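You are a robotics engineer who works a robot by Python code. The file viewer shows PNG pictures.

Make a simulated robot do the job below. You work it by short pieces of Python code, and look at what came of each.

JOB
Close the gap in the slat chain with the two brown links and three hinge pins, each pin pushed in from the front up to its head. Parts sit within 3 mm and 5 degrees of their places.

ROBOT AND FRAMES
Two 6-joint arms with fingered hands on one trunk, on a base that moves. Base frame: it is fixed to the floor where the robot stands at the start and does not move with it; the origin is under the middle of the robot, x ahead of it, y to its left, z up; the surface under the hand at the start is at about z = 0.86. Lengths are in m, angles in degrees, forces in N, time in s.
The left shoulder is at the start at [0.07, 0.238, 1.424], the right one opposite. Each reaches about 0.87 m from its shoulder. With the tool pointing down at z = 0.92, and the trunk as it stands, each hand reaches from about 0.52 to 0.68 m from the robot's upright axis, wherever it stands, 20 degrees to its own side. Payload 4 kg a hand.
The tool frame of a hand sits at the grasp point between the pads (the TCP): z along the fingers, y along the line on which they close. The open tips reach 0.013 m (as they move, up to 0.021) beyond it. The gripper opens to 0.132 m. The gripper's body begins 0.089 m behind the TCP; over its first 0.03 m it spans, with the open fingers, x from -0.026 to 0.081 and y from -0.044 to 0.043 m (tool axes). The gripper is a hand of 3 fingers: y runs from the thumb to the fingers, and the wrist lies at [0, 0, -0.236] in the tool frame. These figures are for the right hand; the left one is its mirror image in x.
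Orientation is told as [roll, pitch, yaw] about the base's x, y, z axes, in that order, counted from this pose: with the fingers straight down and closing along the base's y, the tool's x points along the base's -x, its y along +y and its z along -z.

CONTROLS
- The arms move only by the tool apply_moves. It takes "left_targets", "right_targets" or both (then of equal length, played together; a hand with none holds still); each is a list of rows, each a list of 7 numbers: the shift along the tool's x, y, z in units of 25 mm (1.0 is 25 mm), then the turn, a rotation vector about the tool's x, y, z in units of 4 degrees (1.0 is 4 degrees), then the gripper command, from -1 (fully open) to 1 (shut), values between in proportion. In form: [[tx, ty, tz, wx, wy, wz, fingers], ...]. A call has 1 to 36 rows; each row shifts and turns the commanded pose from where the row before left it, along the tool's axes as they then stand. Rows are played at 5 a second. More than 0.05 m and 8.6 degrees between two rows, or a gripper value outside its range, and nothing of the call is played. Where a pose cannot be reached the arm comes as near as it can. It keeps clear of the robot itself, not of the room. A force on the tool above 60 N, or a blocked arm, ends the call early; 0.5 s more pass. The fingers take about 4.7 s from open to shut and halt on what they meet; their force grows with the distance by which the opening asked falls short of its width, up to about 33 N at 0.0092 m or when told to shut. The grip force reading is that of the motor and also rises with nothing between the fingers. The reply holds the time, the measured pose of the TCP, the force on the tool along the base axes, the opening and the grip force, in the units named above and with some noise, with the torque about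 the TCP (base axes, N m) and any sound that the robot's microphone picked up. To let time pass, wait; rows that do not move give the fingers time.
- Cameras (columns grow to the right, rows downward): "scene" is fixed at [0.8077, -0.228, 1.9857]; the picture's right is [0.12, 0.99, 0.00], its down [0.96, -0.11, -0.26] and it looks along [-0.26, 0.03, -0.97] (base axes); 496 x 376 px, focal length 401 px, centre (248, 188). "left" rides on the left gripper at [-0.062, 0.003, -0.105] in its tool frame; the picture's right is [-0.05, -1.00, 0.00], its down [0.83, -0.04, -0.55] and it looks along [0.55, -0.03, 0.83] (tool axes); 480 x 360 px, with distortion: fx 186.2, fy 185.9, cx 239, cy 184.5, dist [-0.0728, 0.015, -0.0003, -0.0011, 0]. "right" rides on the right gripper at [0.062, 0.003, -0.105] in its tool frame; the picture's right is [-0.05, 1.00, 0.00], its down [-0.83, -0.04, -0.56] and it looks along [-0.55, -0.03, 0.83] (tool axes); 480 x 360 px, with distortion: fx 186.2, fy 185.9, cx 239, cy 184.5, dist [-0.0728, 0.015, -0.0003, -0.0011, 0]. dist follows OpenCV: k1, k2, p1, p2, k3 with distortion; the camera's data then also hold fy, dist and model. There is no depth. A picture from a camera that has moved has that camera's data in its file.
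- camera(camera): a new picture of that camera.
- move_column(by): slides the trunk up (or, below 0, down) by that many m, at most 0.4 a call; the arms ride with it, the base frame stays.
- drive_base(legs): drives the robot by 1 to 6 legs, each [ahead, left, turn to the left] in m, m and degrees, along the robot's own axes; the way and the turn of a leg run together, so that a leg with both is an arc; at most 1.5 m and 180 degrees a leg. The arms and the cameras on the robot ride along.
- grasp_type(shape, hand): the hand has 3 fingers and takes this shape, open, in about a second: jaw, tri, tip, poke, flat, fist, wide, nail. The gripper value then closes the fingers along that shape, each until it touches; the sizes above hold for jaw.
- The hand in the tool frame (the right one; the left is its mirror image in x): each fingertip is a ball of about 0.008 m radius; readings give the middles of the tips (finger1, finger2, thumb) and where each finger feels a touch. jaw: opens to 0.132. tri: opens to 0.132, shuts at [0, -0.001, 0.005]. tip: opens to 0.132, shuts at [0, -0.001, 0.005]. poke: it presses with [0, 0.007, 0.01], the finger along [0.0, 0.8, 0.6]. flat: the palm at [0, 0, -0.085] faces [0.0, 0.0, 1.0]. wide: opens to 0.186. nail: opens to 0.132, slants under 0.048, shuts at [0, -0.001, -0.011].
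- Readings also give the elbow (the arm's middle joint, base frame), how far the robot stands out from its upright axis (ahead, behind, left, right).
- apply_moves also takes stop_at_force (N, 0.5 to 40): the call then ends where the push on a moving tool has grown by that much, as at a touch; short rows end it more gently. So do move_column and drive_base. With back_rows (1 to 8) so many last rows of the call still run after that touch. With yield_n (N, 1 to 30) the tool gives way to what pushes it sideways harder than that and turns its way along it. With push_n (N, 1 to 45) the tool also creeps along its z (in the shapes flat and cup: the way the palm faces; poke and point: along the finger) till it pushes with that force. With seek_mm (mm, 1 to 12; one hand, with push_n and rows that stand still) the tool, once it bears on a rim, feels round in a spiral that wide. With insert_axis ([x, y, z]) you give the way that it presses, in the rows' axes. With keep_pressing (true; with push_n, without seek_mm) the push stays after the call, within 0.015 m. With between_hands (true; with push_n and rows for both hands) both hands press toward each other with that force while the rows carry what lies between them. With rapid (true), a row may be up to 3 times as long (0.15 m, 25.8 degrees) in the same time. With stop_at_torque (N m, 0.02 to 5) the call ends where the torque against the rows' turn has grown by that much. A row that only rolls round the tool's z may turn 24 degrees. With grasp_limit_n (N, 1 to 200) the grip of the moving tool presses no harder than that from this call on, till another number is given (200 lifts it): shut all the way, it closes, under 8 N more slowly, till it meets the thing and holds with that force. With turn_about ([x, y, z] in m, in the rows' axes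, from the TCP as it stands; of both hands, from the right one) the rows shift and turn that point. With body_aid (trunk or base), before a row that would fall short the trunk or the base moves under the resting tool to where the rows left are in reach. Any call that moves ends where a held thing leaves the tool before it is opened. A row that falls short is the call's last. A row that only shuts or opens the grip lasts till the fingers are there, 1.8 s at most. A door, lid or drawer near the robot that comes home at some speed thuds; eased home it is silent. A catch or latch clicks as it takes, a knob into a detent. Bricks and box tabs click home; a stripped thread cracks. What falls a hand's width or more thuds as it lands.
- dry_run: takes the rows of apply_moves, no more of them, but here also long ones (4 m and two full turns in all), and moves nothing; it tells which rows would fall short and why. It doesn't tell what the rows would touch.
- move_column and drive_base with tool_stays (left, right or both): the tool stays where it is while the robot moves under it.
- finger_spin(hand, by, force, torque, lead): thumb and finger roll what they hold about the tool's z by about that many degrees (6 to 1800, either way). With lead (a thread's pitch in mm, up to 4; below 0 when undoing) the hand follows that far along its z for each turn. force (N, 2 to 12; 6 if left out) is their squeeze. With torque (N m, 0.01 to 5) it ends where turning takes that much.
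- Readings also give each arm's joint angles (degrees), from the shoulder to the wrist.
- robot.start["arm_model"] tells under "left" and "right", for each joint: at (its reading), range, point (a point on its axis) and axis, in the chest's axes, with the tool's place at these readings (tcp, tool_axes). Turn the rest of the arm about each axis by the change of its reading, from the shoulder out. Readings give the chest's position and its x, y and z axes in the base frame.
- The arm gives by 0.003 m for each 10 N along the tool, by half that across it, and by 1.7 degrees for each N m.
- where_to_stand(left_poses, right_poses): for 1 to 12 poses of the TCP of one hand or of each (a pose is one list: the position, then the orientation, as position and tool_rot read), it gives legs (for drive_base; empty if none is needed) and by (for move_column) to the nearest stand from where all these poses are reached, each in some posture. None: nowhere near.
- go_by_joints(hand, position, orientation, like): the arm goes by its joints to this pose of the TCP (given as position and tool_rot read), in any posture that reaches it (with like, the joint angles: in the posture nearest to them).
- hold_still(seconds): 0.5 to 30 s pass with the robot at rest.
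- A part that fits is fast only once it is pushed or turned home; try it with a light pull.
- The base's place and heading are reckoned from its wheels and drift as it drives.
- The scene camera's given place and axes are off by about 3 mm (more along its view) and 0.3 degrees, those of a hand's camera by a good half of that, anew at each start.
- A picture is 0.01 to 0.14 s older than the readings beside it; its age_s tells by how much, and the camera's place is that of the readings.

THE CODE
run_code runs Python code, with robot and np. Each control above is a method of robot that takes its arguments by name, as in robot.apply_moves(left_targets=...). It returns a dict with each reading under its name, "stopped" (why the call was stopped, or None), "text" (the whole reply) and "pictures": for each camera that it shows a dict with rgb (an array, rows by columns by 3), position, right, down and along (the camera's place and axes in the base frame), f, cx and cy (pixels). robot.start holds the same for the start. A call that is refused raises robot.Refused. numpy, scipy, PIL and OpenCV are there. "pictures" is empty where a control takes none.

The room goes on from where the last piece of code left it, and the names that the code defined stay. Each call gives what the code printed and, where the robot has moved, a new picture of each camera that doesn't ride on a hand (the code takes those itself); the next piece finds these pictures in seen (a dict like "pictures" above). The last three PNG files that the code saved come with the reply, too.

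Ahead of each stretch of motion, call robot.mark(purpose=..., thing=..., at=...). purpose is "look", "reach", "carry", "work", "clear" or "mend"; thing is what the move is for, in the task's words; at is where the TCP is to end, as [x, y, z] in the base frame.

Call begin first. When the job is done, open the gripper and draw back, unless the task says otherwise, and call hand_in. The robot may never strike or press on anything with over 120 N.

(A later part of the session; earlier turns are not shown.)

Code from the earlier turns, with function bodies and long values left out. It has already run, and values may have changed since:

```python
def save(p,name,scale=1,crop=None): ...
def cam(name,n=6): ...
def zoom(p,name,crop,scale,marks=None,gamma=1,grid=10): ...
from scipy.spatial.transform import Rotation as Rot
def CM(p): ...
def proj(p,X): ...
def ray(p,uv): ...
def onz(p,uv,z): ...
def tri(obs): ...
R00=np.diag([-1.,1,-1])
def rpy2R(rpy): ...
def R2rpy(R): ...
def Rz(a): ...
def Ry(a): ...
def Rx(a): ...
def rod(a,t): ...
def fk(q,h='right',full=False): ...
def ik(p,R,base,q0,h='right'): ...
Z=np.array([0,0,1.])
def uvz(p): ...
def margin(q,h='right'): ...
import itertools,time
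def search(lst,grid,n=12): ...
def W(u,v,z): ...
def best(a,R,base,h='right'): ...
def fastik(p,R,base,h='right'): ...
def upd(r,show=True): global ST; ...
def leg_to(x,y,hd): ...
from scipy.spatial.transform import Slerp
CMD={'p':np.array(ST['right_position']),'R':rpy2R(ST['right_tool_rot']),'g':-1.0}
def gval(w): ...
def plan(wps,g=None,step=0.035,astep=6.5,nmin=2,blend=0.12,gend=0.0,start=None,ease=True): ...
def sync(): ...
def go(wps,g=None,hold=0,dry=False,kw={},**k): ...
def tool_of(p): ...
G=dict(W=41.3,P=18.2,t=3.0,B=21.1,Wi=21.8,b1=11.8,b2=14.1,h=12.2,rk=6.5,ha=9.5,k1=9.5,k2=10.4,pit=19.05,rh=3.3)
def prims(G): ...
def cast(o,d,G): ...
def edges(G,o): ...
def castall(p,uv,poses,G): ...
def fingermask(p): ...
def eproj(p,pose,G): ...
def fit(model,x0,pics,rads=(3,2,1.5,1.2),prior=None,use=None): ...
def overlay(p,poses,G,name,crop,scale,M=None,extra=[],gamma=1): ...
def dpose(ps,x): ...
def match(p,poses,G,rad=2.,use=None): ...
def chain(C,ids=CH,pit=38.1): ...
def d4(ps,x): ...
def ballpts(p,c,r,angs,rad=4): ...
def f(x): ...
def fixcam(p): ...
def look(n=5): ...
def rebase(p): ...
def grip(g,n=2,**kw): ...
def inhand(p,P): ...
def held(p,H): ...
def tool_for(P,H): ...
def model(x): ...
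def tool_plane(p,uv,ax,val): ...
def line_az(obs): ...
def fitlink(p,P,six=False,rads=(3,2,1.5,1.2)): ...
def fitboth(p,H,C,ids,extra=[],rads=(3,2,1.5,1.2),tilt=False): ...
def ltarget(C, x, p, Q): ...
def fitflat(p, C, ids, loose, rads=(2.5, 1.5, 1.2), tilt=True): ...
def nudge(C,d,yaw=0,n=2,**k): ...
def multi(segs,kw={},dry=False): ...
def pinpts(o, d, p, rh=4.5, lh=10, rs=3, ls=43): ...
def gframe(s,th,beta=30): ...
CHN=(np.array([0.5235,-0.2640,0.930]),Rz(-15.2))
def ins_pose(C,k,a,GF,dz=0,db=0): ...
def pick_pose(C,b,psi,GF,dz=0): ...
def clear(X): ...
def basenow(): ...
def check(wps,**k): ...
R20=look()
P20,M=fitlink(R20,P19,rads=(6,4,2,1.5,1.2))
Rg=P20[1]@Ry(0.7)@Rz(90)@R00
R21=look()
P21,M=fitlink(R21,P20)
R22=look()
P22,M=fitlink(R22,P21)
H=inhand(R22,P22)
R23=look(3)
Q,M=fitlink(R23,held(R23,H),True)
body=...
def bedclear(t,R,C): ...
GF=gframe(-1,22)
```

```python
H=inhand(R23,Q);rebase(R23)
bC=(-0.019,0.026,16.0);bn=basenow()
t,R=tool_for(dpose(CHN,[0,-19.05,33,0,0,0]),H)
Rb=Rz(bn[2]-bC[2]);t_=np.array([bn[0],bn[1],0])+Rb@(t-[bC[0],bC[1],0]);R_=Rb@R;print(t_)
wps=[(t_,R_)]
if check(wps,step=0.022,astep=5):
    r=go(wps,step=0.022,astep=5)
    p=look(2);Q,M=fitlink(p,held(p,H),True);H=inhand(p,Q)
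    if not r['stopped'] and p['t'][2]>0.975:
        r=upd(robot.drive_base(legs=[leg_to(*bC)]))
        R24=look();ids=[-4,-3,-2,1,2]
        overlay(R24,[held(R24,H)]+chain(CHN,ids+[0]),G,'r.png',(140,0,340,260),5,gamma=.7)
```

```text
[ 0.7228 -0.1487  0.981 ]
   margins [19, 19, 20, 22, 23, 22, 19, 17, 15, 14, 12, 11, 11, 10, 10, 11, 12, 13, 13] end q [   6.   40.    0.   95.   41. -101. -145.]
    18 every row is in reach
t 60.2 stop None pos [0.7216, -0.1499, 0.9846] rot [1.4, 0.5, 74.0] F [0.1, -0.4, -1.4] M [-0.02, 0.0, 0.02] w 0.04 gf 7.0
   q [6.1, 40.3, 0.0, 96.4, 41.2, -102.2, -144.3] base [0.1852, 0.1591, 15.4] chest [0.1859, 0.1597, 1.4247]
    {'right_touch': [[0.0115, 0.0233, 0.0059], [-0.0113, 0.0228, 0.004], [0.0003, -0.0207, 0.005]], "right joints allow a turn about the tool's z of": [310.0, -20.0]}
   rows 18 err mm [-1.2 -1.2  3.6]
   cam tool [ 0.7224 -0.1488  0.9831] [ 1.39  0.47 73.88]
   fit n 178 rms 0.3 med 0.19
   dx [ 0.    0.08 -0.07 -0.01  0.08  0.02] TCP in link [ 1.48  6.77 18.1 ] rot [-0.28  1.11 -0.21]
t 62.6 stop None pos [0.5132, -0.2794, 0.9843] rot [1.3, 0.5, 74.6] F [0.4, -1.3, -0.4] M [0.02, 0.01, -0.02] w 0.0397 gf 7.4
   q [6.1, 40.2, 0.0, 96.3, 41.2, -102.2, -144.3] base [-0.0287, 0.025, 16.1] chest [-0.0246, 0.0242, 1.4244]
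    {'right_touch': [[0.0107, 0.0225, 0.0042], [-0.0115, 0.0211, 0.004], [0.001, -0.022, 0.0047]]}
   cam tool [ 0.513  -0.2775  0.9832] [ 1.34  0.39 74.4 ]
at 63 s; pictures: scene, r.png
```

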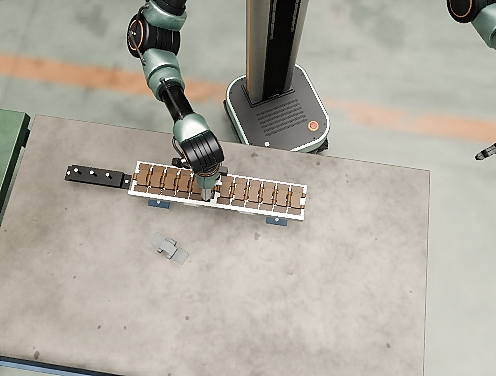

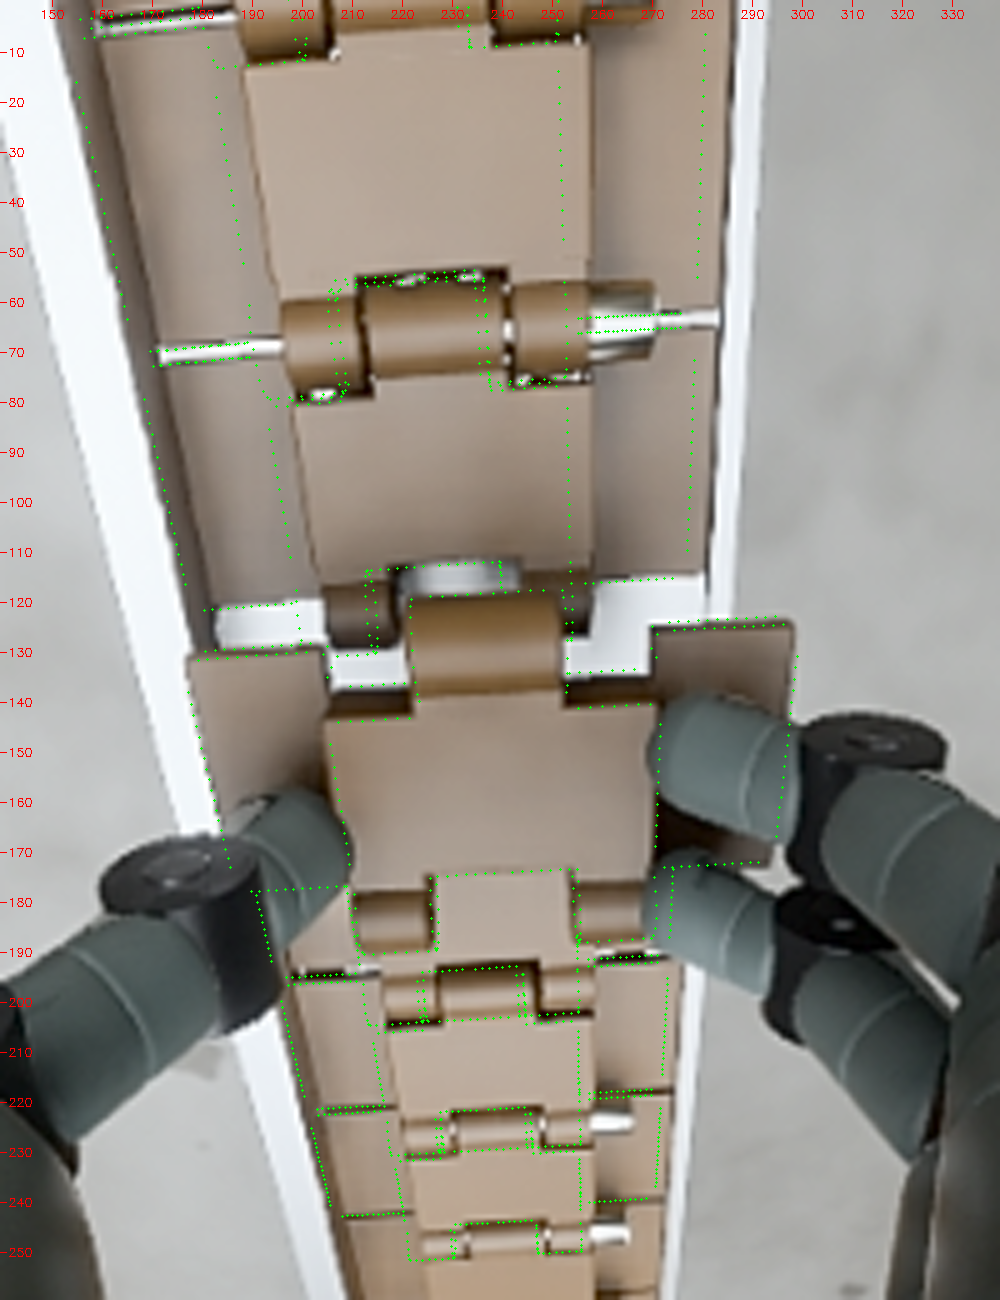

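```python
ex=[[-0.15,18.0,0,0,0,-0.14]]
Q,C24,M=fitboth(R24,H,dpose(CHN,[-3.7,0,0,0,0,0]),ids,ex)
H=inhand(R24,Q);rebase(R24)
r=go([tool_for(dpose(C24,[-0.3,-19.5,19,0,0,0]),H)],step=0.005)
R25=look();Q,C25,M=fitboth(R25,H,C24,ids,ex)
overlay(R25,[Q]+chain(C25,ids)+[dpose(C25,ex[0])],G,'r.png',(140,0,340,260),5,M,gamma=.7)
```

```text
fit n 671 rms 0.41 med 0.26
   dx [ 0.36  0.36  0.12  1.74  1.57  0.06  0.04 -0.27  0.27 -0.12]
   link in chain [ -4.08 -22.    35.  ] [ 1.63  1.8  -0.02] TCP in link [ 0.64  6.96 17.8 ]
t 64.3 stop None pos [0.5185, -0.276, 0.9671] rot [-0.5, 2.1, 74.4] F [-0.4, 0.2, -0.3] M [-0.04, -0.02, 0.05] w 0.0397 gf 7.4
   q [5.9, 37.1, 0.0, 95.4, 35.5, -100.9, -145.5] base [-0.0286, 0.0251, 16.2] chest [-0.0239, 0.0262, 1.4253]
    {'right_touch': [[0.0106, 0.0221, 0.0048], [-0.0116, 0.0209, 0.0035], [0.0001, -0.0198, 0.0046]], "right joints allow a turn about the tool's z of": [310.0, -20.0]}
   rows 6 err mm [ 1.6 -0.5  0. ]
   cam tool [ 0.5184 -0.2762  0.9654] [-0.4   2.04 74.33]
   fit n 543 rms 0.41 med 0.22
   dx [ 0.08  0.04 -0.37 -0.26  0.1  -0.04  1.24 -1.48 -1.3   0.01]
   link in chain [  0.13 -18.24  18.24] [-0.29  0.18 -0.1 ] TCP in link [ 0.52  6.83 18.2 ]
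at 64 s; pictures: scene, r.png
```

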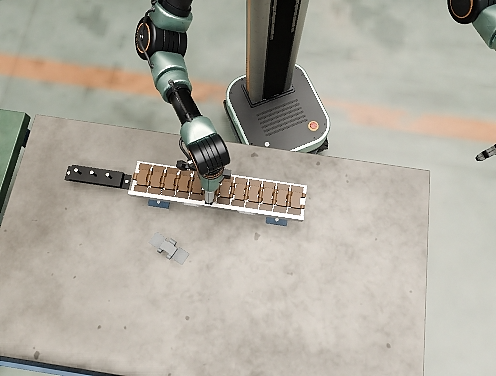

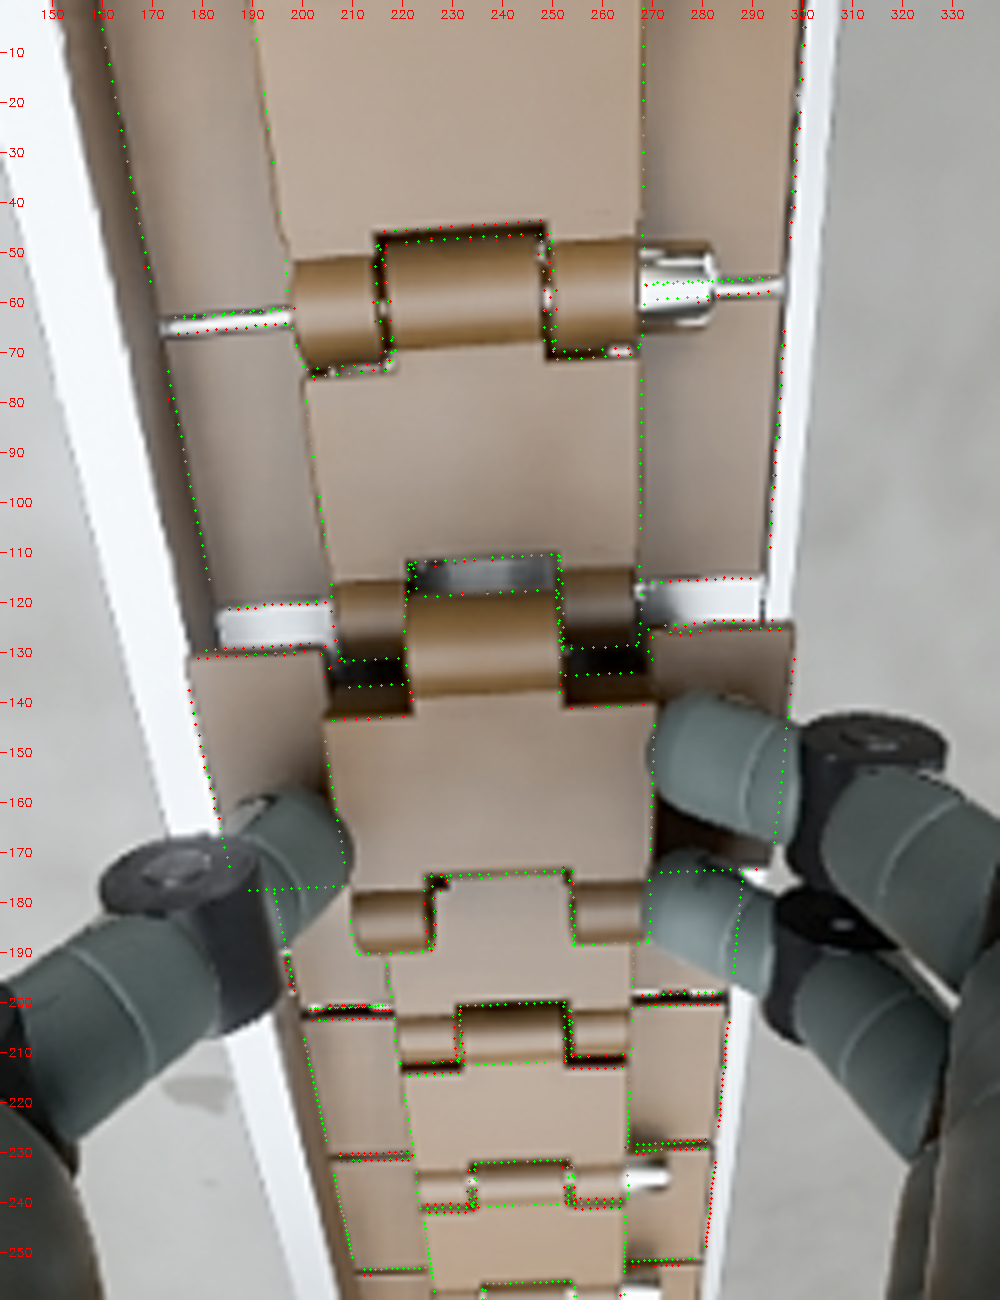

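```python
rebase(R25);H=inhand(R25,Q)
Rt=C25[1]@Ry(0.3)@Rz(90-0.2)@R00
def tt(C,x): return (dpose(C,list(x)+[0,0,0])[0]-Rt@H[0],Rt)
r=go([tt(C25,[-0.2,-19.4,16.8]),tt(C25,[-0.2,-19.4,5])],step=0.0025,kw=dict(stop_at_force=3))
R26=look();Q,C26,M=fitboth(R26,H,C25,ids,ex)
overlay(R26,[Q]+chain(C26,ids)+[dpose(C26,ex[0])],G,'r.png',(140,0,340,260),5,M,gamma=.7)
```

```text
t 65.8 stop stopped in row 5 (right hand): the force on the tool changed by as much as was asked; the commanded pose now lies on the row's line, as far along as the tool got pos [0.5181, -0.2773, 0.9642] rot [0.0, 0.3, 74.4] F [0.1, -0.1, 0.5] M [0.01, 0.01, 0.02] w 0.0397 gf 6.6
   q [5.2, 38.5, 0.0, 94.6, 38.6, -98.8, -145.6] base [-0.0286, 0.0251, 16.2] chest [-0.0238, 0.0261, 1.4253]
    {'right_touch': [[0.0109, 0.0212, 0.0049], [-0.0114, 0.0212, 0.004], [0.0001, -0.0209, 0.0045]], "right joints allow a turn about the tool's z of": [310.0, -20.0], 'stopped in row 5 (right hand)': "the force on the tool changed by as much as was asked; the commanded pose now lies on the row's line, as far along as the tool got"}
   rows 8 err mm [ 0.3  0.6 11.8]
   cam tool [ 0.518  -0.2768  0.9634] [-0.04  0.15 74.39]
   fit n 573 rms 0.46 med 0.27
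   dx [-0.1  -0.18  0.21 -0.37 -0.    0.12 -0.76  1.22  1.53  0.02]
   link in chain [  0.43 -19.76  14.76] [1.23 0.52 0.06] TCP in link [ 0.63  6.89 18.04]
at 66 s; pictures: scene, r.png
```

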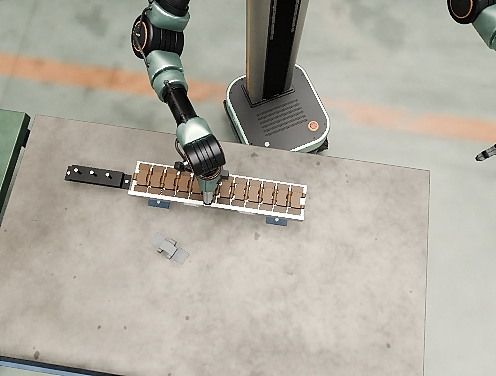

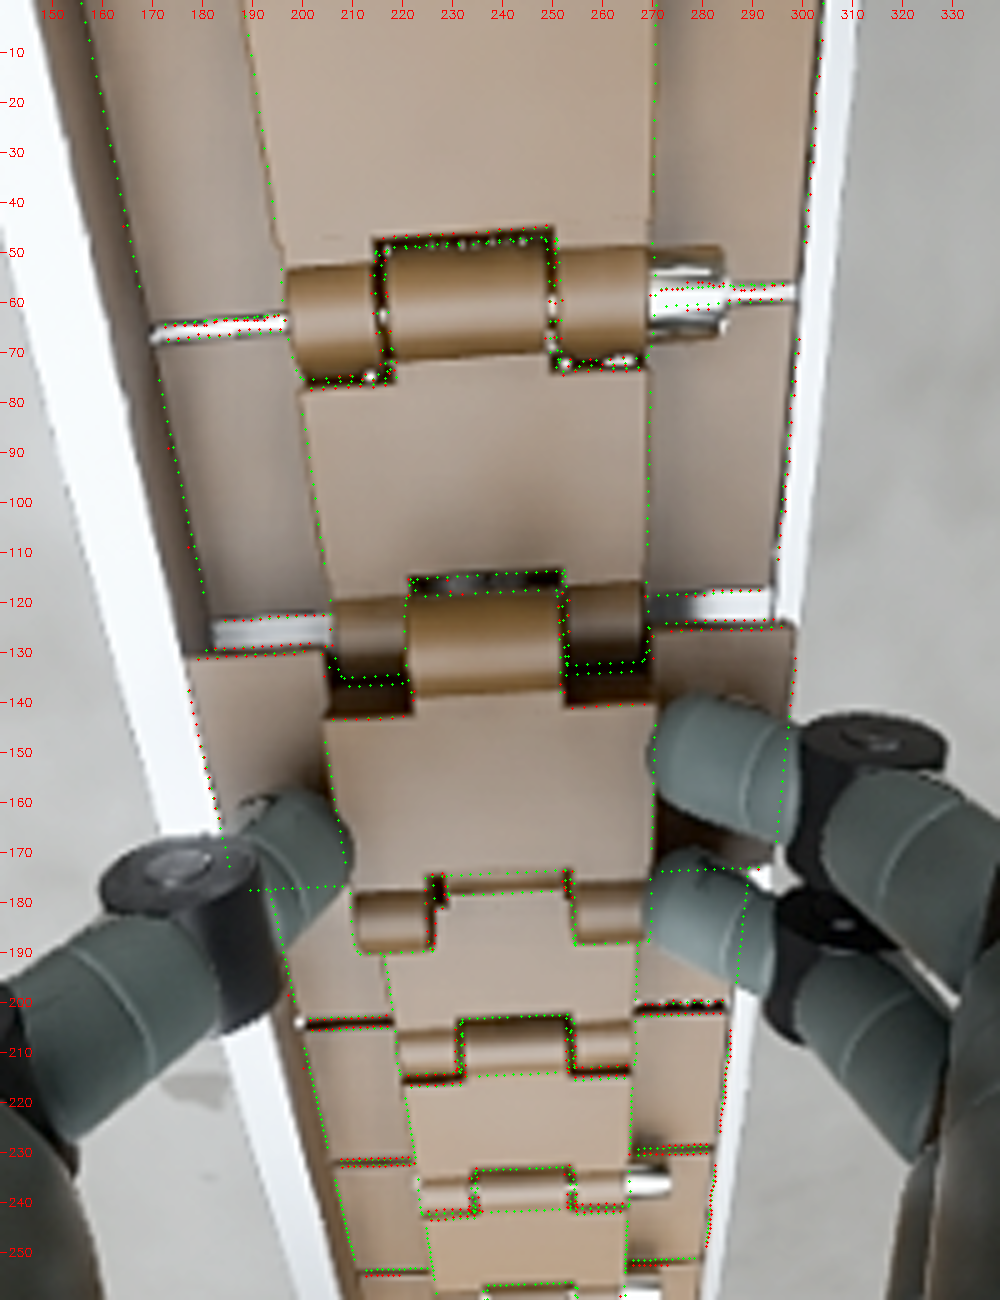

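```python
def fit3(p,H,C,ids,l1,rads=(2.5,1.5,1.2)):
    P=held(p,H)
    def cc(x): return d4(C,x[6:10])
    def ps(x): return [dpose(P,x[:6]),dpose(cc(x),[x[10],x[11],0,0,0,x[12]])]+chain(cc(x),ids)
    x,sd,M=fit(lambda x:(G,[ps(x)]),np.r_[np.zeros(10),l1],[p],rads=rads)
    Q=dpose(P,x[:6]);Cn=cc(x)
    print('   held in chain',((Q[0]-Cn[0])@Cn[1]*1000).round(2),Rot.from_matrix(Cn[1].T@Q[1]).as_rotvec(degrees=True).round(2),'link1',x[10:].round(2))
    return Q,Cn,x[10:],ps(x),M[0]
_=fit3(R25,H,C25,ids,[0,18.5,0]);Q,C26,l1,ps,M=fit3(R26,H,C26,ids,[0,18.5,0])
zoom(R25,'r.png',(165,105,315,250),7,gamma=.7);zoom(R26,'r2.png',(165,105,315,250),7,gamma=.7)
```

```text
fit n 544 rms 0.41 med 0.21
   held in chain [  0.14 -18.22  18.2 ] [-0.3   0.16 -0.1 ] link1 [-0.2  17.98 -0.25]
   fit n 567 rms 0.44 med 0.25
   held in chain [  0.48 -19.76  14.83] [1.19 0.46 0.04] link1 [ 0.17 18.23  0.22]
at 66 s; pictures: r.png, r2.png
```

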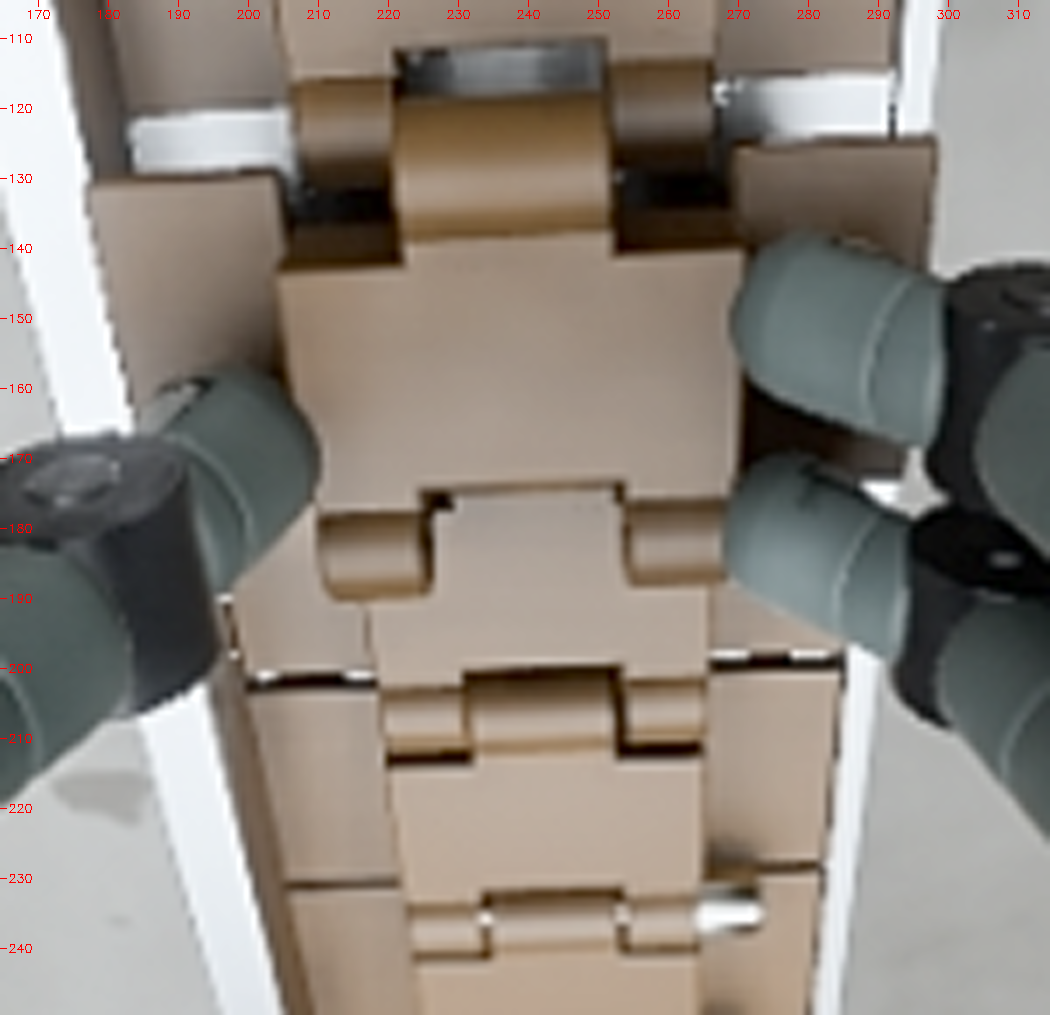

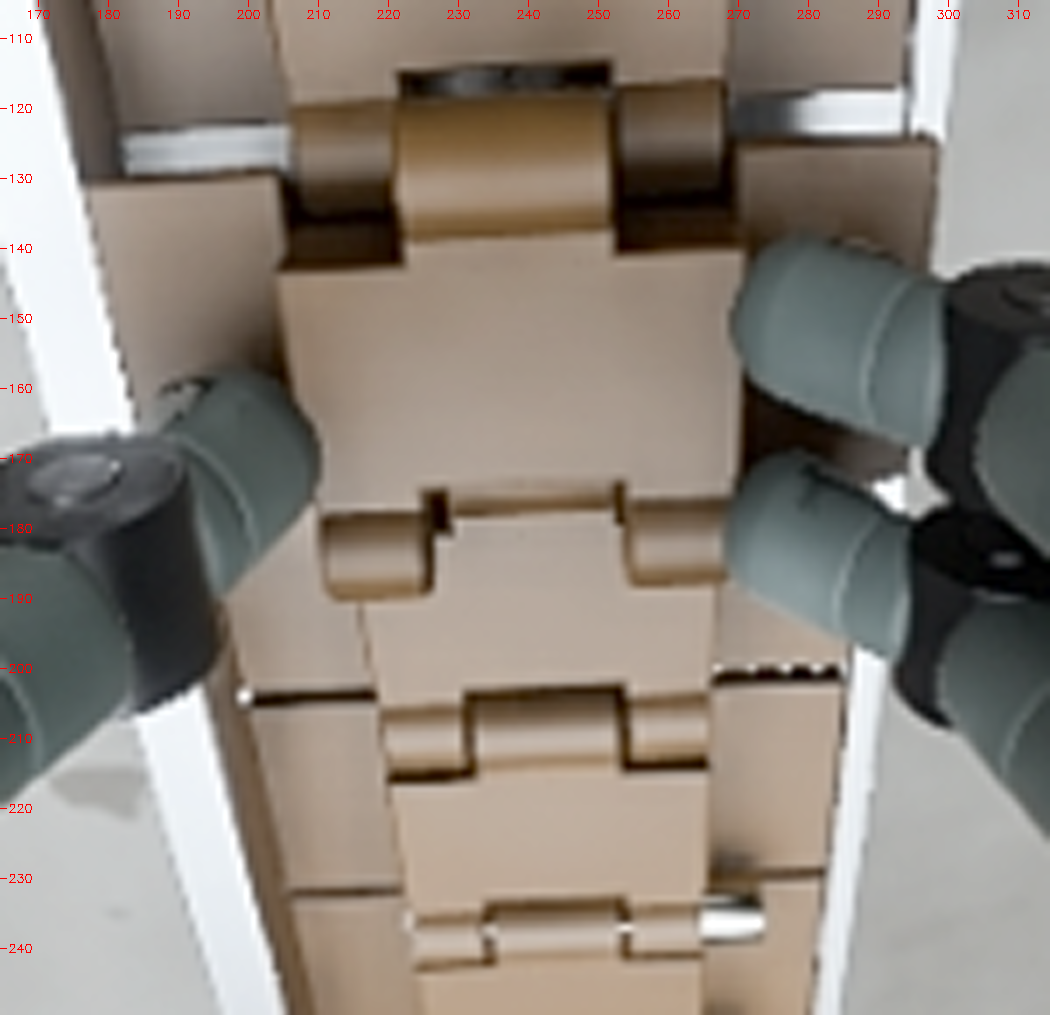

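```python
rebase(R26);p0=CMD['p'];M3=C26[1]/1000
r=multi([dict(wps=[(p0+M3@[-0.45,0.3,0.2],None)],nmin=1,ease=False),dict(wps=[(p0+M3@[-0.45,0.3,-9.5],None)],step=0.002,ease=False)],kw=dict(stop_at_force=3))
R27=look();Q,C27,l1,ps,M=fit3(R27,H,C26,ids,l1)
zoom(R27,'r2.png',(165,105,315,250),7,gamma=.7)
```

```text
t 67.5 stop None pos [0.5163, -0.2777, 0.9542] rot [0.0, 0.3, 74.4] F [-0.2, 0.2, -0.3] M [-0.02, -0.03, 0.02] w 0.0397 gf 6.8
   q [5.0, 37.5, 0.0, 93.6, 37.5, -97.9, -146.3] base [-0.0286, 0.0251, 16.2] chest [-0.024, 0.0261, 1.4253]
    {'right_touch': [[0.0114, 0.0217, 0.0055], [-0.011, 0.0212, 0.003], [0.0001, -0.021, 0.0049]], "right joints allow a turn about the tool's z of": [320.0, -20.0]}
   rows 6 err mm [-1.3 -1.3  0.3]
   cam tool [ 0.5174 -0.2758  0.9545] [ 0.11  0.24 74.44]
   fit n 542 rms 0.44 med 0.26
   held in chain [ -0.14 -18.86   5.82] [ 1.12 -0.3  -0.2 ] link1 [ 0.15 18.14  0.03]
at 67 s; pictures: scene, r2.png
```

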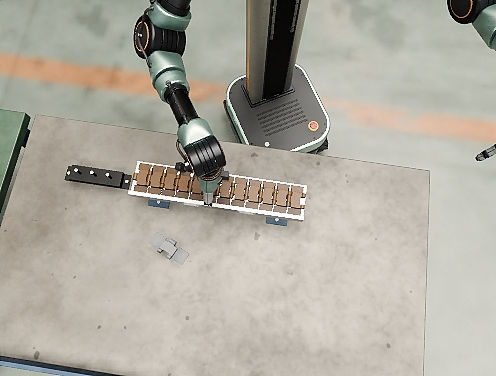

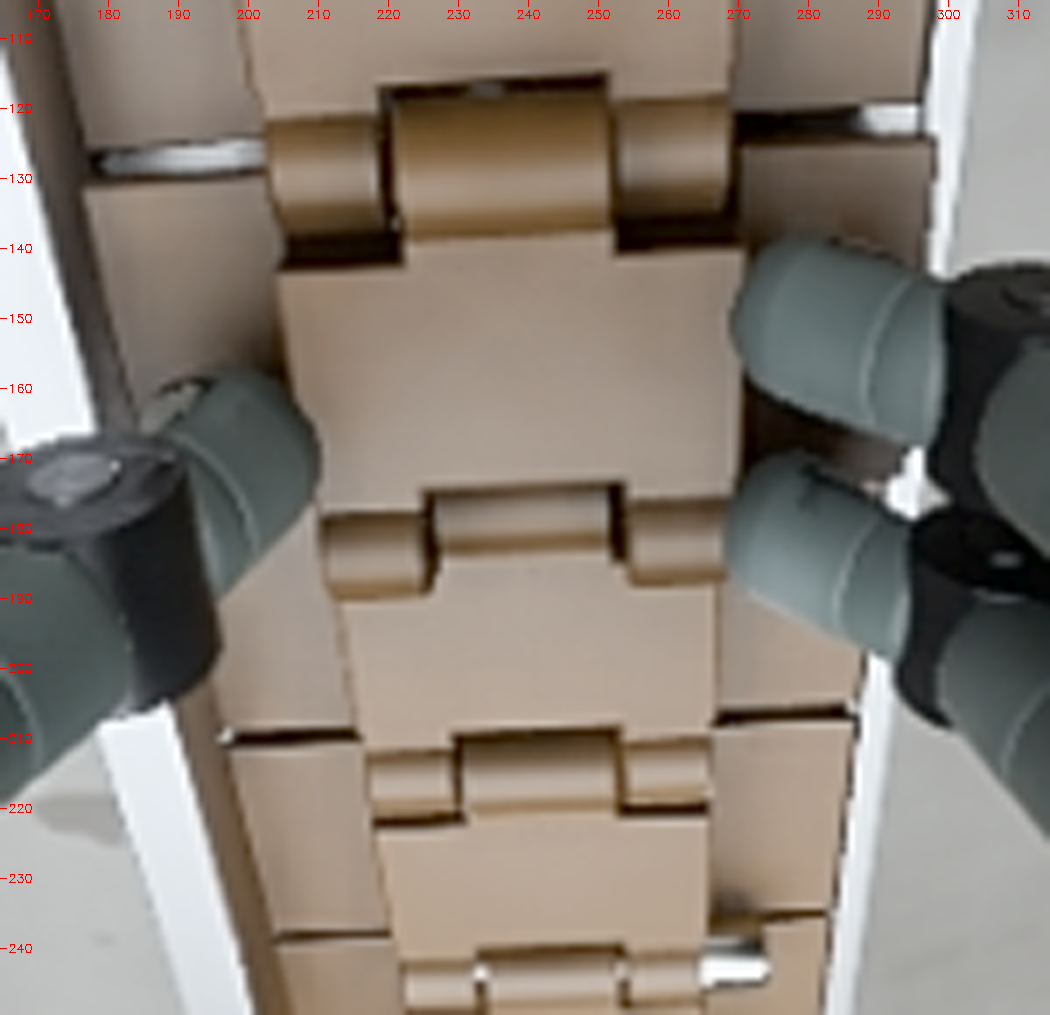

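```python
rebase(R27);p0=CMD['p']
r=multi([dict(wps=[(p0+M3@[0.1,0.1,-3.0],None)],nmin=2,ease=False),dict(wps=[(p0+M3@[0.1,0.95,-4.8],None)],nmin=2,ease=False)],kw=dict(stop_at_force=3))
R28=look();Q,C28,l1,ps,M=fit3(R28,H,C27,ids,l1)
zoom(R28,'r2.png',(165,105,315,250),7,gamma=.7)
```

```text
t 69.2 stop stopped in row 4 (right hand): the force on the tool changed by as much as was asked; the commanded pose now lies on the row's line, as far along as the tool got pos [0.5192, -0.2756, 0.9513] rot [0.1, 0.3, 74.4] F [0.7, -1.0, -0.3] M [-0.01, -0.01, -0.01] w 0.0399 gf 7.8
   q [5.2, 36.9, 0.0, 92.7, 36.8, -97.4, -146.8] base [-0.0286, 0.0251, 16.2] chest [-0.0238, 0.0261, 1.4252]
    {'right_touch': [[0.0109, 0.0225, 0.0046], [-0.011, 0.0217, 0.0042], [-0.0002, -0.0218, 0.0056]], "right joints allow a turn about the tool's z of": [320.0, -20.0], 'stopped in row 4 (right hand)': "the force on the tool changed by as much as was asked; the commanded pose now lies on the row's line, as far along as the tool got"}
   rows 4 err mm [ 1.5 -0.6  1.6]
   cam tool [ 0.5177 -0.2757  0.9484] [ 0.13  0.18 74.34]
   fit n 530 rms 0.43 med 0.21
   held in chain [  0.37 -18.56   1.69] [ 1.16 -0.64 -0.33] link1 [ 0.18 18.63  0.08]
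at 69 s; pictures: scene, r2.png
```

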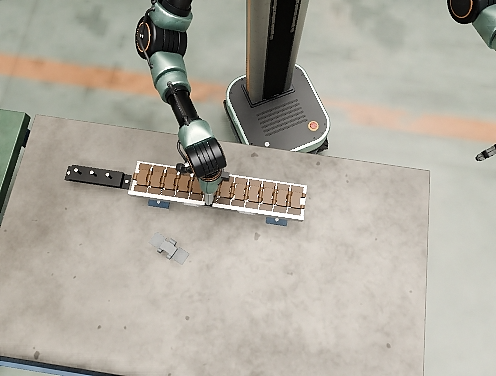

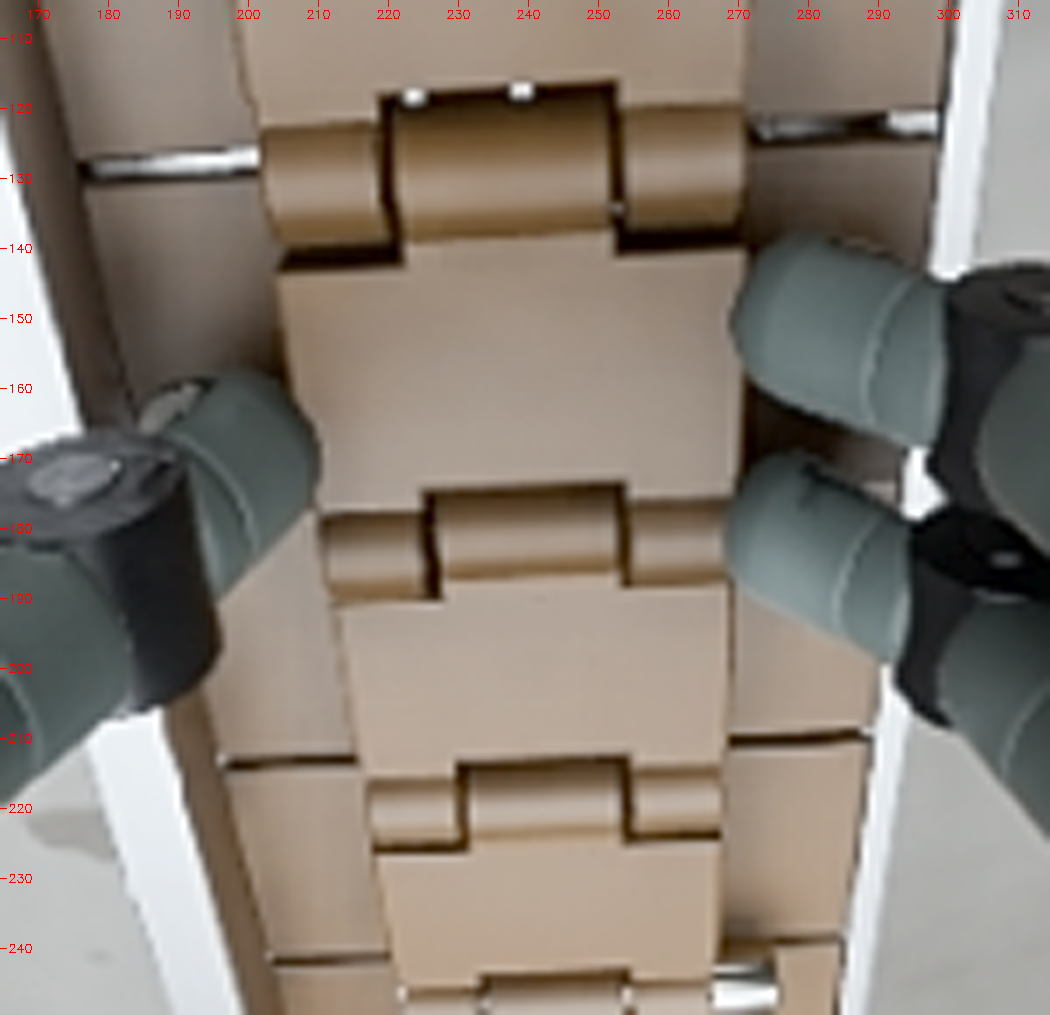

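```python
rebase(R28);p0=CMD['p']
r=multi([dict(wps=[(p0+M3@[-0.2,0.45,0],None)],nmin=1,ease=False,hold=1),dict(wps=[(p0+M3@[-0.3,-0.5,-1.0],None)],nmin=2,ease=False)])
R29=look();Q,C29,l1,ps,M=fit3(R29,H,C27,ids,l1)
_,LL,_,_=fitflat(R29,C29,ids,[[0,-19,0],l1])
zoom(R29,'r2.png',(165,105,315,250),7,gamma=.7)
```

```text
t 70.1 stop None pos [0.5182, -0.277, 0.9496] rot [0.0, 0.3, 74.4] F [0.8, 0.1, -0.4] M [-0.01, -0.04, -0.01] w 0.0399 gf 7.2
   q [4.9, 37.0, 0.0, 92.9, 36.9, -97.2, -146.7] base [-0.0286, 0.0251, 16.2] chest [-0.0239, 0.0262, 1.4253]
    {'right_touch': [[0.0111, 0.0222, 0.005], [-0.0107, 0.0208, 0.0042], [0.0002, -0.0209, 0.0057]], "right joints allow a turn about the tool's z of": [320.0, -20.0]}
   rows 4 err mm [ 0.9 -0.9  2.2]
   cam tool [ 0.5184 -0.2753  0.9485] [ 0.03  0.19 74.25]
   fit n 559 rms 0.41 med 0.22
   held in chain [ -0.09 -18.64   0.31] [ 0.52 -0.53 -0.2 ] link1 [ 0.17 18.62  0.14]
   fit n 565 rms 0.4 med 0.21
   chain dx [-0.01  0.    0.02  0.01 -0.03  0.24] links [[-0.18, -18.65, 0.02], [0.14, 18.6, 0.31]]
at 70 s; pictures: scene, r2.png
```

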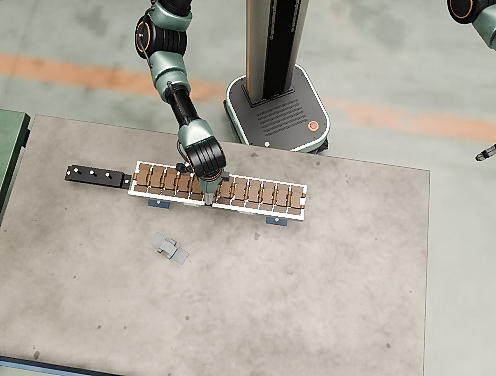

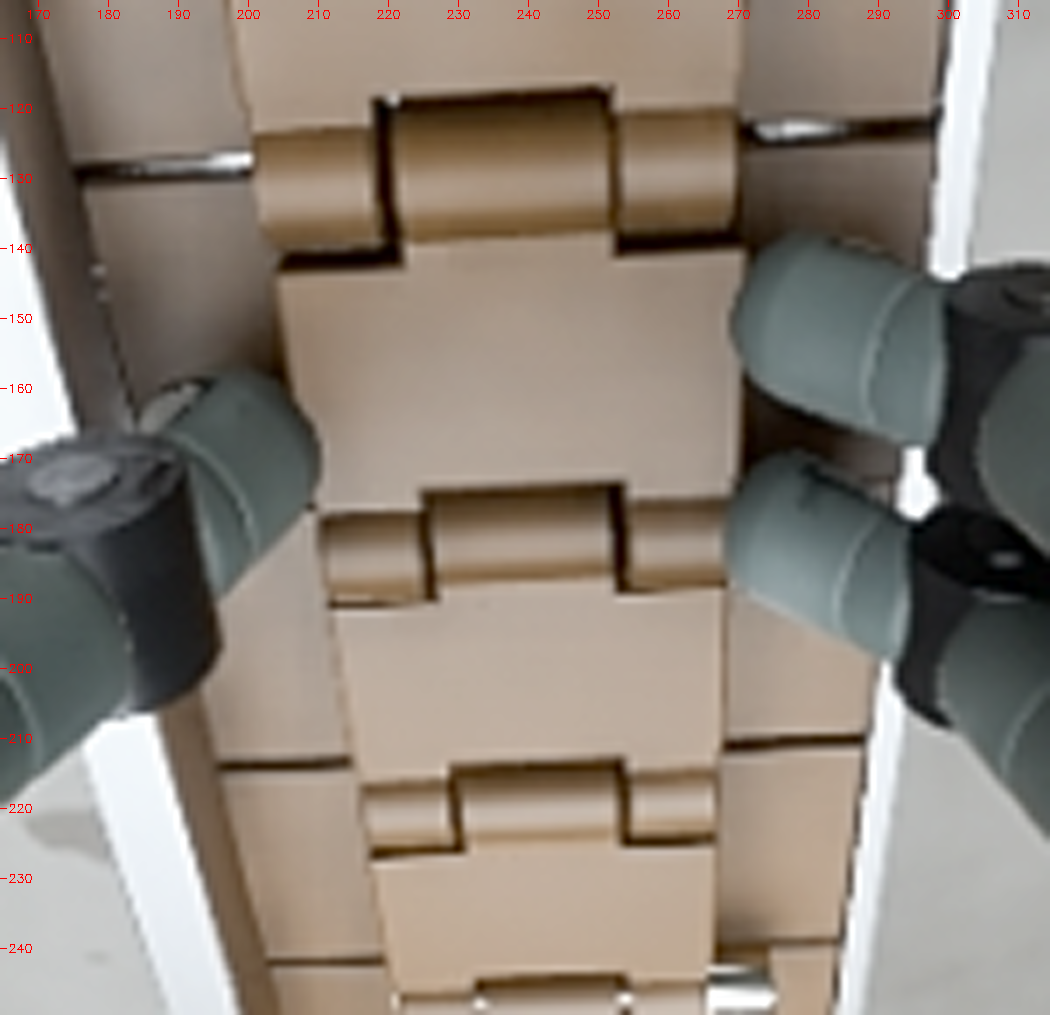

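```python
rebase(R29)
robot.mark(purpose='clear',thing='second brown link',at=[float(a) for a in CMD['p']+[0,0,0.035]])
p1=CMD['p']+M3@[-1.2,0,0]
r=multi([dict(wps=[(p1,None)],g=gval(0.046),nmin=2,ease=False,hold=1),dict(wps=[(p1+[0,0,0.035],None)],step=0.009)])
R30=look();C30,LL,ps,M=fitflat(R30,C29,ids,LL)
zoom(R30,'r2.png',(165,60,315,235),6,gamma=.7)
CHN=(np.mean([c[0] for c in (C24,C25,C26,C27,C28,C29,C30)],0),Rz(np.mean([Rot.from_matrix(c[1]).as_euler('xyz',degrees=True)[2] for c in (C24,C25,C26,C27,C28,C29,C30)])));print(CHN[0],Rot.from_matrix(CHN[1]).as_euler('xyz',degrees=True))
def fingercaps(w):
    h=w/2;out=[]
    for x_ in (0.012,-0.012):
        out+=[([x_,h+.008,.005],[x_,h+.0255,-.008],.0085),([x_,h+.0255,-.008],[x_,h*.6+.047,-.036],.0115),([x_,h*.6+.047,-.036],[x_,.04,-.09],.015)]
    return out+[([0,-h-.009,.004],[0,-h-.021,-.015],.0095),([0,-h-.021,-.015],[0,-h*.6-.047,-.038],.012),([0,-h*.6-.047,-.038],[0,-.04,-.09],.015)]
def capdist(X,t,R,w):
    L=(np.atleast_2d(X)-t)@R;m=9
    for a,b,r in fingercaps(w):
        a=np.array(a);b=np.array(b);s=np.clip((L-a)@(b-a)/((b-a)@(b-a)),0,1);m=min(m,(np.linalg.norm(L-a-s[:,None]*(b-a),axis=1)-r).min())
    return round(m*1000,1)
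for psi in (20,30,40,50):
    t,R=pick_pose(CHN,-316,psi,GF);print(psi,[capdist(dpose(CHN,[1,b_,-17,0,0,0])[0],t,R,0.02)-4.5 for b_ in (-361,-271)],bedclear(t,R,CHN),best(t,R,basenow()),best(*pick_pose(CHN,-406,psi,GF),basenow()))
```

```text
t 72.6 stop None pos [0.5165, -0.2768, 0.9833] rot [0.0, 0.3, 74.4] F [-0.3, 0.0, 0.4] M [-0.03, 0.02, -0.02] w 0.0463 gf 0.1
   q [5.3, 40.5, 0.0, 97.5, 40.9, -101.0, -143.5] base [-0.0286, 0.0251, 16.2] chest [-0.024, 0.0262, 1.4253]
    {"right joints allow a turn about the tool's z of": [310.0, -20.0]}
   rows 9 err mm [-0.7 -1.8 -0.2]
   cam tool [ 0.5168 -0.2759  0.9833] [-0.04  0.23 74.42]
   fit n 614 rms 0.39 med 0.22
   chain dx [-0.03 -0.65  0.48  0.22 -0.24  0.15] links [[-0.04, -19.29, -0.01], [0.13, 18.52, 0.19]]
[ 0.5204 -0.2639  0.93  ] [  0.       0.     -15.2956]
20 [np.float64(22.3), np.float64(17.4)] 13.557175616841212 (np.float64(25.776548907171062), array([ 19.1102,  50.2161,   0.    ,  36.2223,  34.2297, -89.2235,  18.1537])) (-99, array([0., 0., 0., 0., 0., 0., 0.]))
30 [np.float64(25.5), np.float64(21.9)] 18.797934036061147 (np.float64(26.01177696113274), array([ 12.1467,  51.2623,   0.    ,  45.4614,  36.2204, -88.9882,  13.9406])) (-99, array([0., 0., 0., 0., 0., 0., 0.]))
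40 [np.float64(28.700000000000003), np.float64(24.6)] 15.610556601791352 (np.float64(27.42163979978497), array([  6.0241,  52.5424,   0.    ,  53.1034,  37.7093, -87.5784,   9.3163])) (np.float64(25.178330228264514), array([ 17.8033,  54.447 ,   0.    ,  27.1783,  34.0108, -76.661 ,  -8.0087]))
50 [np.float64(31.9), np.float64(20.8)] 12.314018579731371 (np.float64(25.86440268519152), array([  0.2119,  54.1356,   0.    ,  59.736 ,  39.0899, -85.193 ,   4.5098])) (np.float64(23.115445927133855), array([  5.5859,  56.8846,   0.    ,  40.3324,  40.7642, -75.9286, -10.1357]))
at 73 s; pictures: scene, r2.png
```

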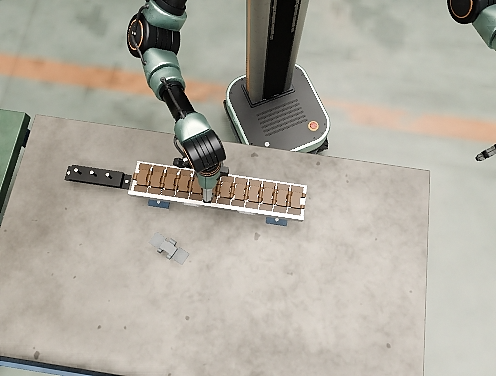

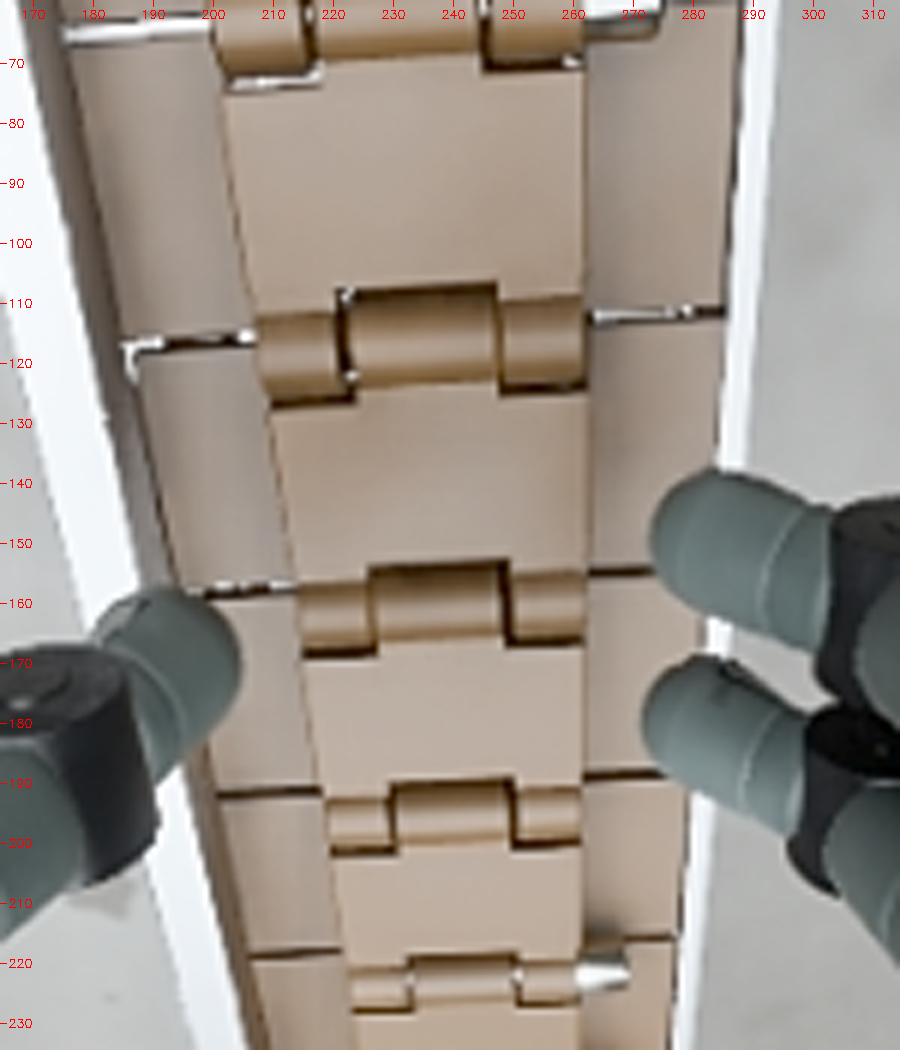

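```python
def rows_from(Pd,Rd,g,step=0.035,astep=7.5,gstart=0,g0=None):
    Rs=Rot.from_matrix(Rd)
    d=np.maximum(np.linalg.norm(np.diff(Pd,axis=0),axis=1)/step,np.degrees((Rs[:-1].inv()*Rs[1:]).magnitude())/astep)+1e-9
    T=np.r_[0,np.cumsum(d)];n=int(np.ceil(T[-1]))+2
    v=np.minimum(1,np.minimum(np.arange(1,n+1),np.arange(n,0,-1))/3.);ss=np.clip(np.r_[0,np.cumsum(v)]/v.sum()*T[-1],0,T[-1])
    Pp=np.c_[[np.interp(ss,T,Pd[:,i]) for i in range(3)]].T;Rr=Slerp(T,Rs)(ss).as_matrix()
    rows=[[float(a) for a in np.r_[Rr[i].T@(Pp[i+1]-Pp[i])/0.025,np.degrees(Rot.from_matrix(Rr[i].T@Rr[i+1]).as_rotvec())/4,g]] for i in range(n)]
    return rows,Pp,Rr
def jpath(a,b,mix=1.0,lift=0.0,N=60):
    base=basenow();qa=best(*a,base)[1];qb=best(*b,base)[1];Rc=Rz(base[2]);c=np.array([base[0],base[1],1.424])+Rc@[0.004,0,0]
    s=np.linspace(0,1,N+1);F=[fk(qa+(qb-qa)*u) for u in s];P=np.array([c+Rc@f[0] for f in F]);R=Rot.from_matrix([Rc@f[1] for f in F])
    P=P+(1-s)[:,None]*(a[0]-P[0])+s[:,None]*(b[0]-P[-1])
    ea=(R[0].inv()*Rot.from_matrix(a[1])).as_rotvec();eb=(R[-1].inv()*Rot.from_matrix(b[1])).as_rotvec()
    R=(R*Rot.from_rotvec((1-s)[:,None]*ea+s[:,None]*eb)).as_matrix()
    P=mix*P+(1-mix)*(a[0]+s[:,None]*(b[0]-a[0]));P[:,2]+=lift*np.sin(np.pi*s)
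    return P,R
def report(rows,Pp,Rr,pin=False):
    print('   margins',[int(best(a,R,basenow())[0]) for a,R in zip(Pp,Rr)])
    X=np.array([a+R@(GF[0]+GF[1][:,0]*(0.049 if pin else 0.01)) for a,R in zip(Pp,Rr)])
    print('   tip in chain',((X-CHN[0])@CHN[1]*1000).round(0).astype(int)[::2].tolist())
    print('   body clear',min(int(bedclear(a,R,CHN)) for a,R in zip(Pp,Rr)))
    t=robot.dry_run(right_targets=rows)['text'];print('   ',len(rows),t.split('\n')[0]);return t.startswith('every row')
def run(rows,Pp,Rr,**kw):
    r=upd(robot.apply_moves(right_targets=rows,**kw));CMD.update(p=Pp[-1],R=Rr[-1],g=rows[-1][6])
    print('   err mm',((np.array(r['right_position'])-Pp[-1])*1000).round(1))
    if r['stopped']: sync()
    return r
rebase(R30);hov=pick_pose(CHN,-316,42,GF,30)
for mix,lift in ((1,0),(0,0.008)):
    PR=rows_from(*jpath((CMD['p'],CMD['R']),hov,mix,lift),gval(0.02),astep=8.2);ok=report(*PR)
```

```text
margins [14, 14, 14, 15, 15, 16, 16, 17, 17, 18, 18, 18, 19, 19, 20, 20, 21, 21, 22, 22, 23, 23, 23, 23, 22, 22]
   tip in chain [[-2, -9, 39], [0, -21, 34], [4, -45, 25], [8, -69, 16], [11, -95, 9], [13, -121, 3], [14, -148, -1], [14, -176, -5], [13, -204, -7], [12, -232, -7], [9, -260, -7], [5, -288, -5], [2, -311, -2]]
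   body clear 9
    25 every row is in reach
   margins [14, 14, 14, 14, 15, 15, 16, 16, 17, 17, 18, 18, 19, 19, 20, 20, 21, 21, 21, 21, 21, 21, 22, 22, 22, 22]
   tip in chain [[-2, -9, 39], [-2, -23, 39], [-1, -49, 37], [0, -75, 35], [1, -102, 33], [2, -129, 30], [2, -156, 27], [3, -182, 23], [3, -209, 19], [3, -236, 14], [2, -263, 9], [2, -290, 4], [1, -312, 0]]
   body clear 22
    25 every row is in reach
at 73 s; pictures: scene
```

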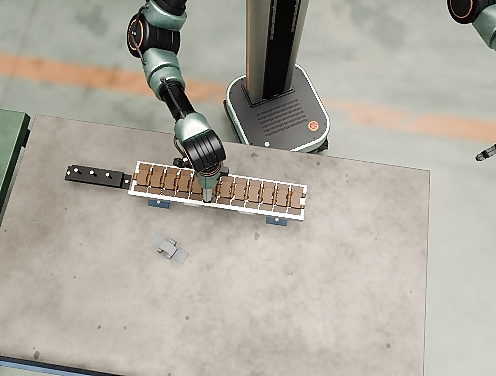

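```python
PR=rows_from(*jpath((CMD['p'],CMD['R']),hov,0,0.038),gval(0.02),astep=8.2)
if report(*PR):
    robot.mark(purpose='reach',thing='first hinge pin',at=[float(a) for a in pick_pose(CHN,-316,42,GF)[0]])
    r=run(*PR);print(r['right_fingertips'])
    R31=look();save(R31,'r2.png',2)
    mk=[]
    for b_ in (-316,-361,-406): mk+=pinpts(dpose(CHN,[1,b_,-26,0,0,0])[0],-Z,R31,ls=22)
    zoom(R31,'r.png',(150,90,330,220),7,marks=mk,gamma=.6)
```

```text
margins [14, 14, 14, 14, 14, 14, 14, 15, 15, 16, 16, 17, 17, 18, 18, 17, 17, 17, 17, 18, 19, 19, 20, 21, 22, 22]
   tip in chain [[-2, -9, 39], [-2, -23, 43], [-1, -49, 49], [0, -75, 54], [1, -102, 57], [2, -129, 58], [2, -156, 57], [3, -182, 52], [3, -209, 45], [3, -236, 36], [2, -263, 25], [2, -290, 12], [1, -312, 1]]
   body clear 30
    25 every row is in reach
t 78.2 stop None pos [0.4418, -0.564, 0.9411] rot [-12.0, -18.7, -105.8] F [0.4, 0.6, -0.5] M [-0.04, -0.01, 0.01] w 0.02 gf 0.1
   q [0.2, 57.9, 0.0, 62.0, 44.4, -90.3, 11.5] base [-0.0286, 0.0251, 16.2] chest [-0.0241, 0.025, 1.4242]
    {"right joints allow a turn about the tool's z of": [160.0, -180.0]}
   err mm [ 0.8 -1.9 -0.2]
[[0.0124, 0.0175, 0.005], [-0.0117, 0.0181, 0.0048], [0.0003, -0.0189, 0.0043]]
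   cam tool [ 0.4402 -0.5637  0.9403] [ -11.87  -18.76 -105.69]
at 78 s; pictures: scene, r2.png, r.png
```

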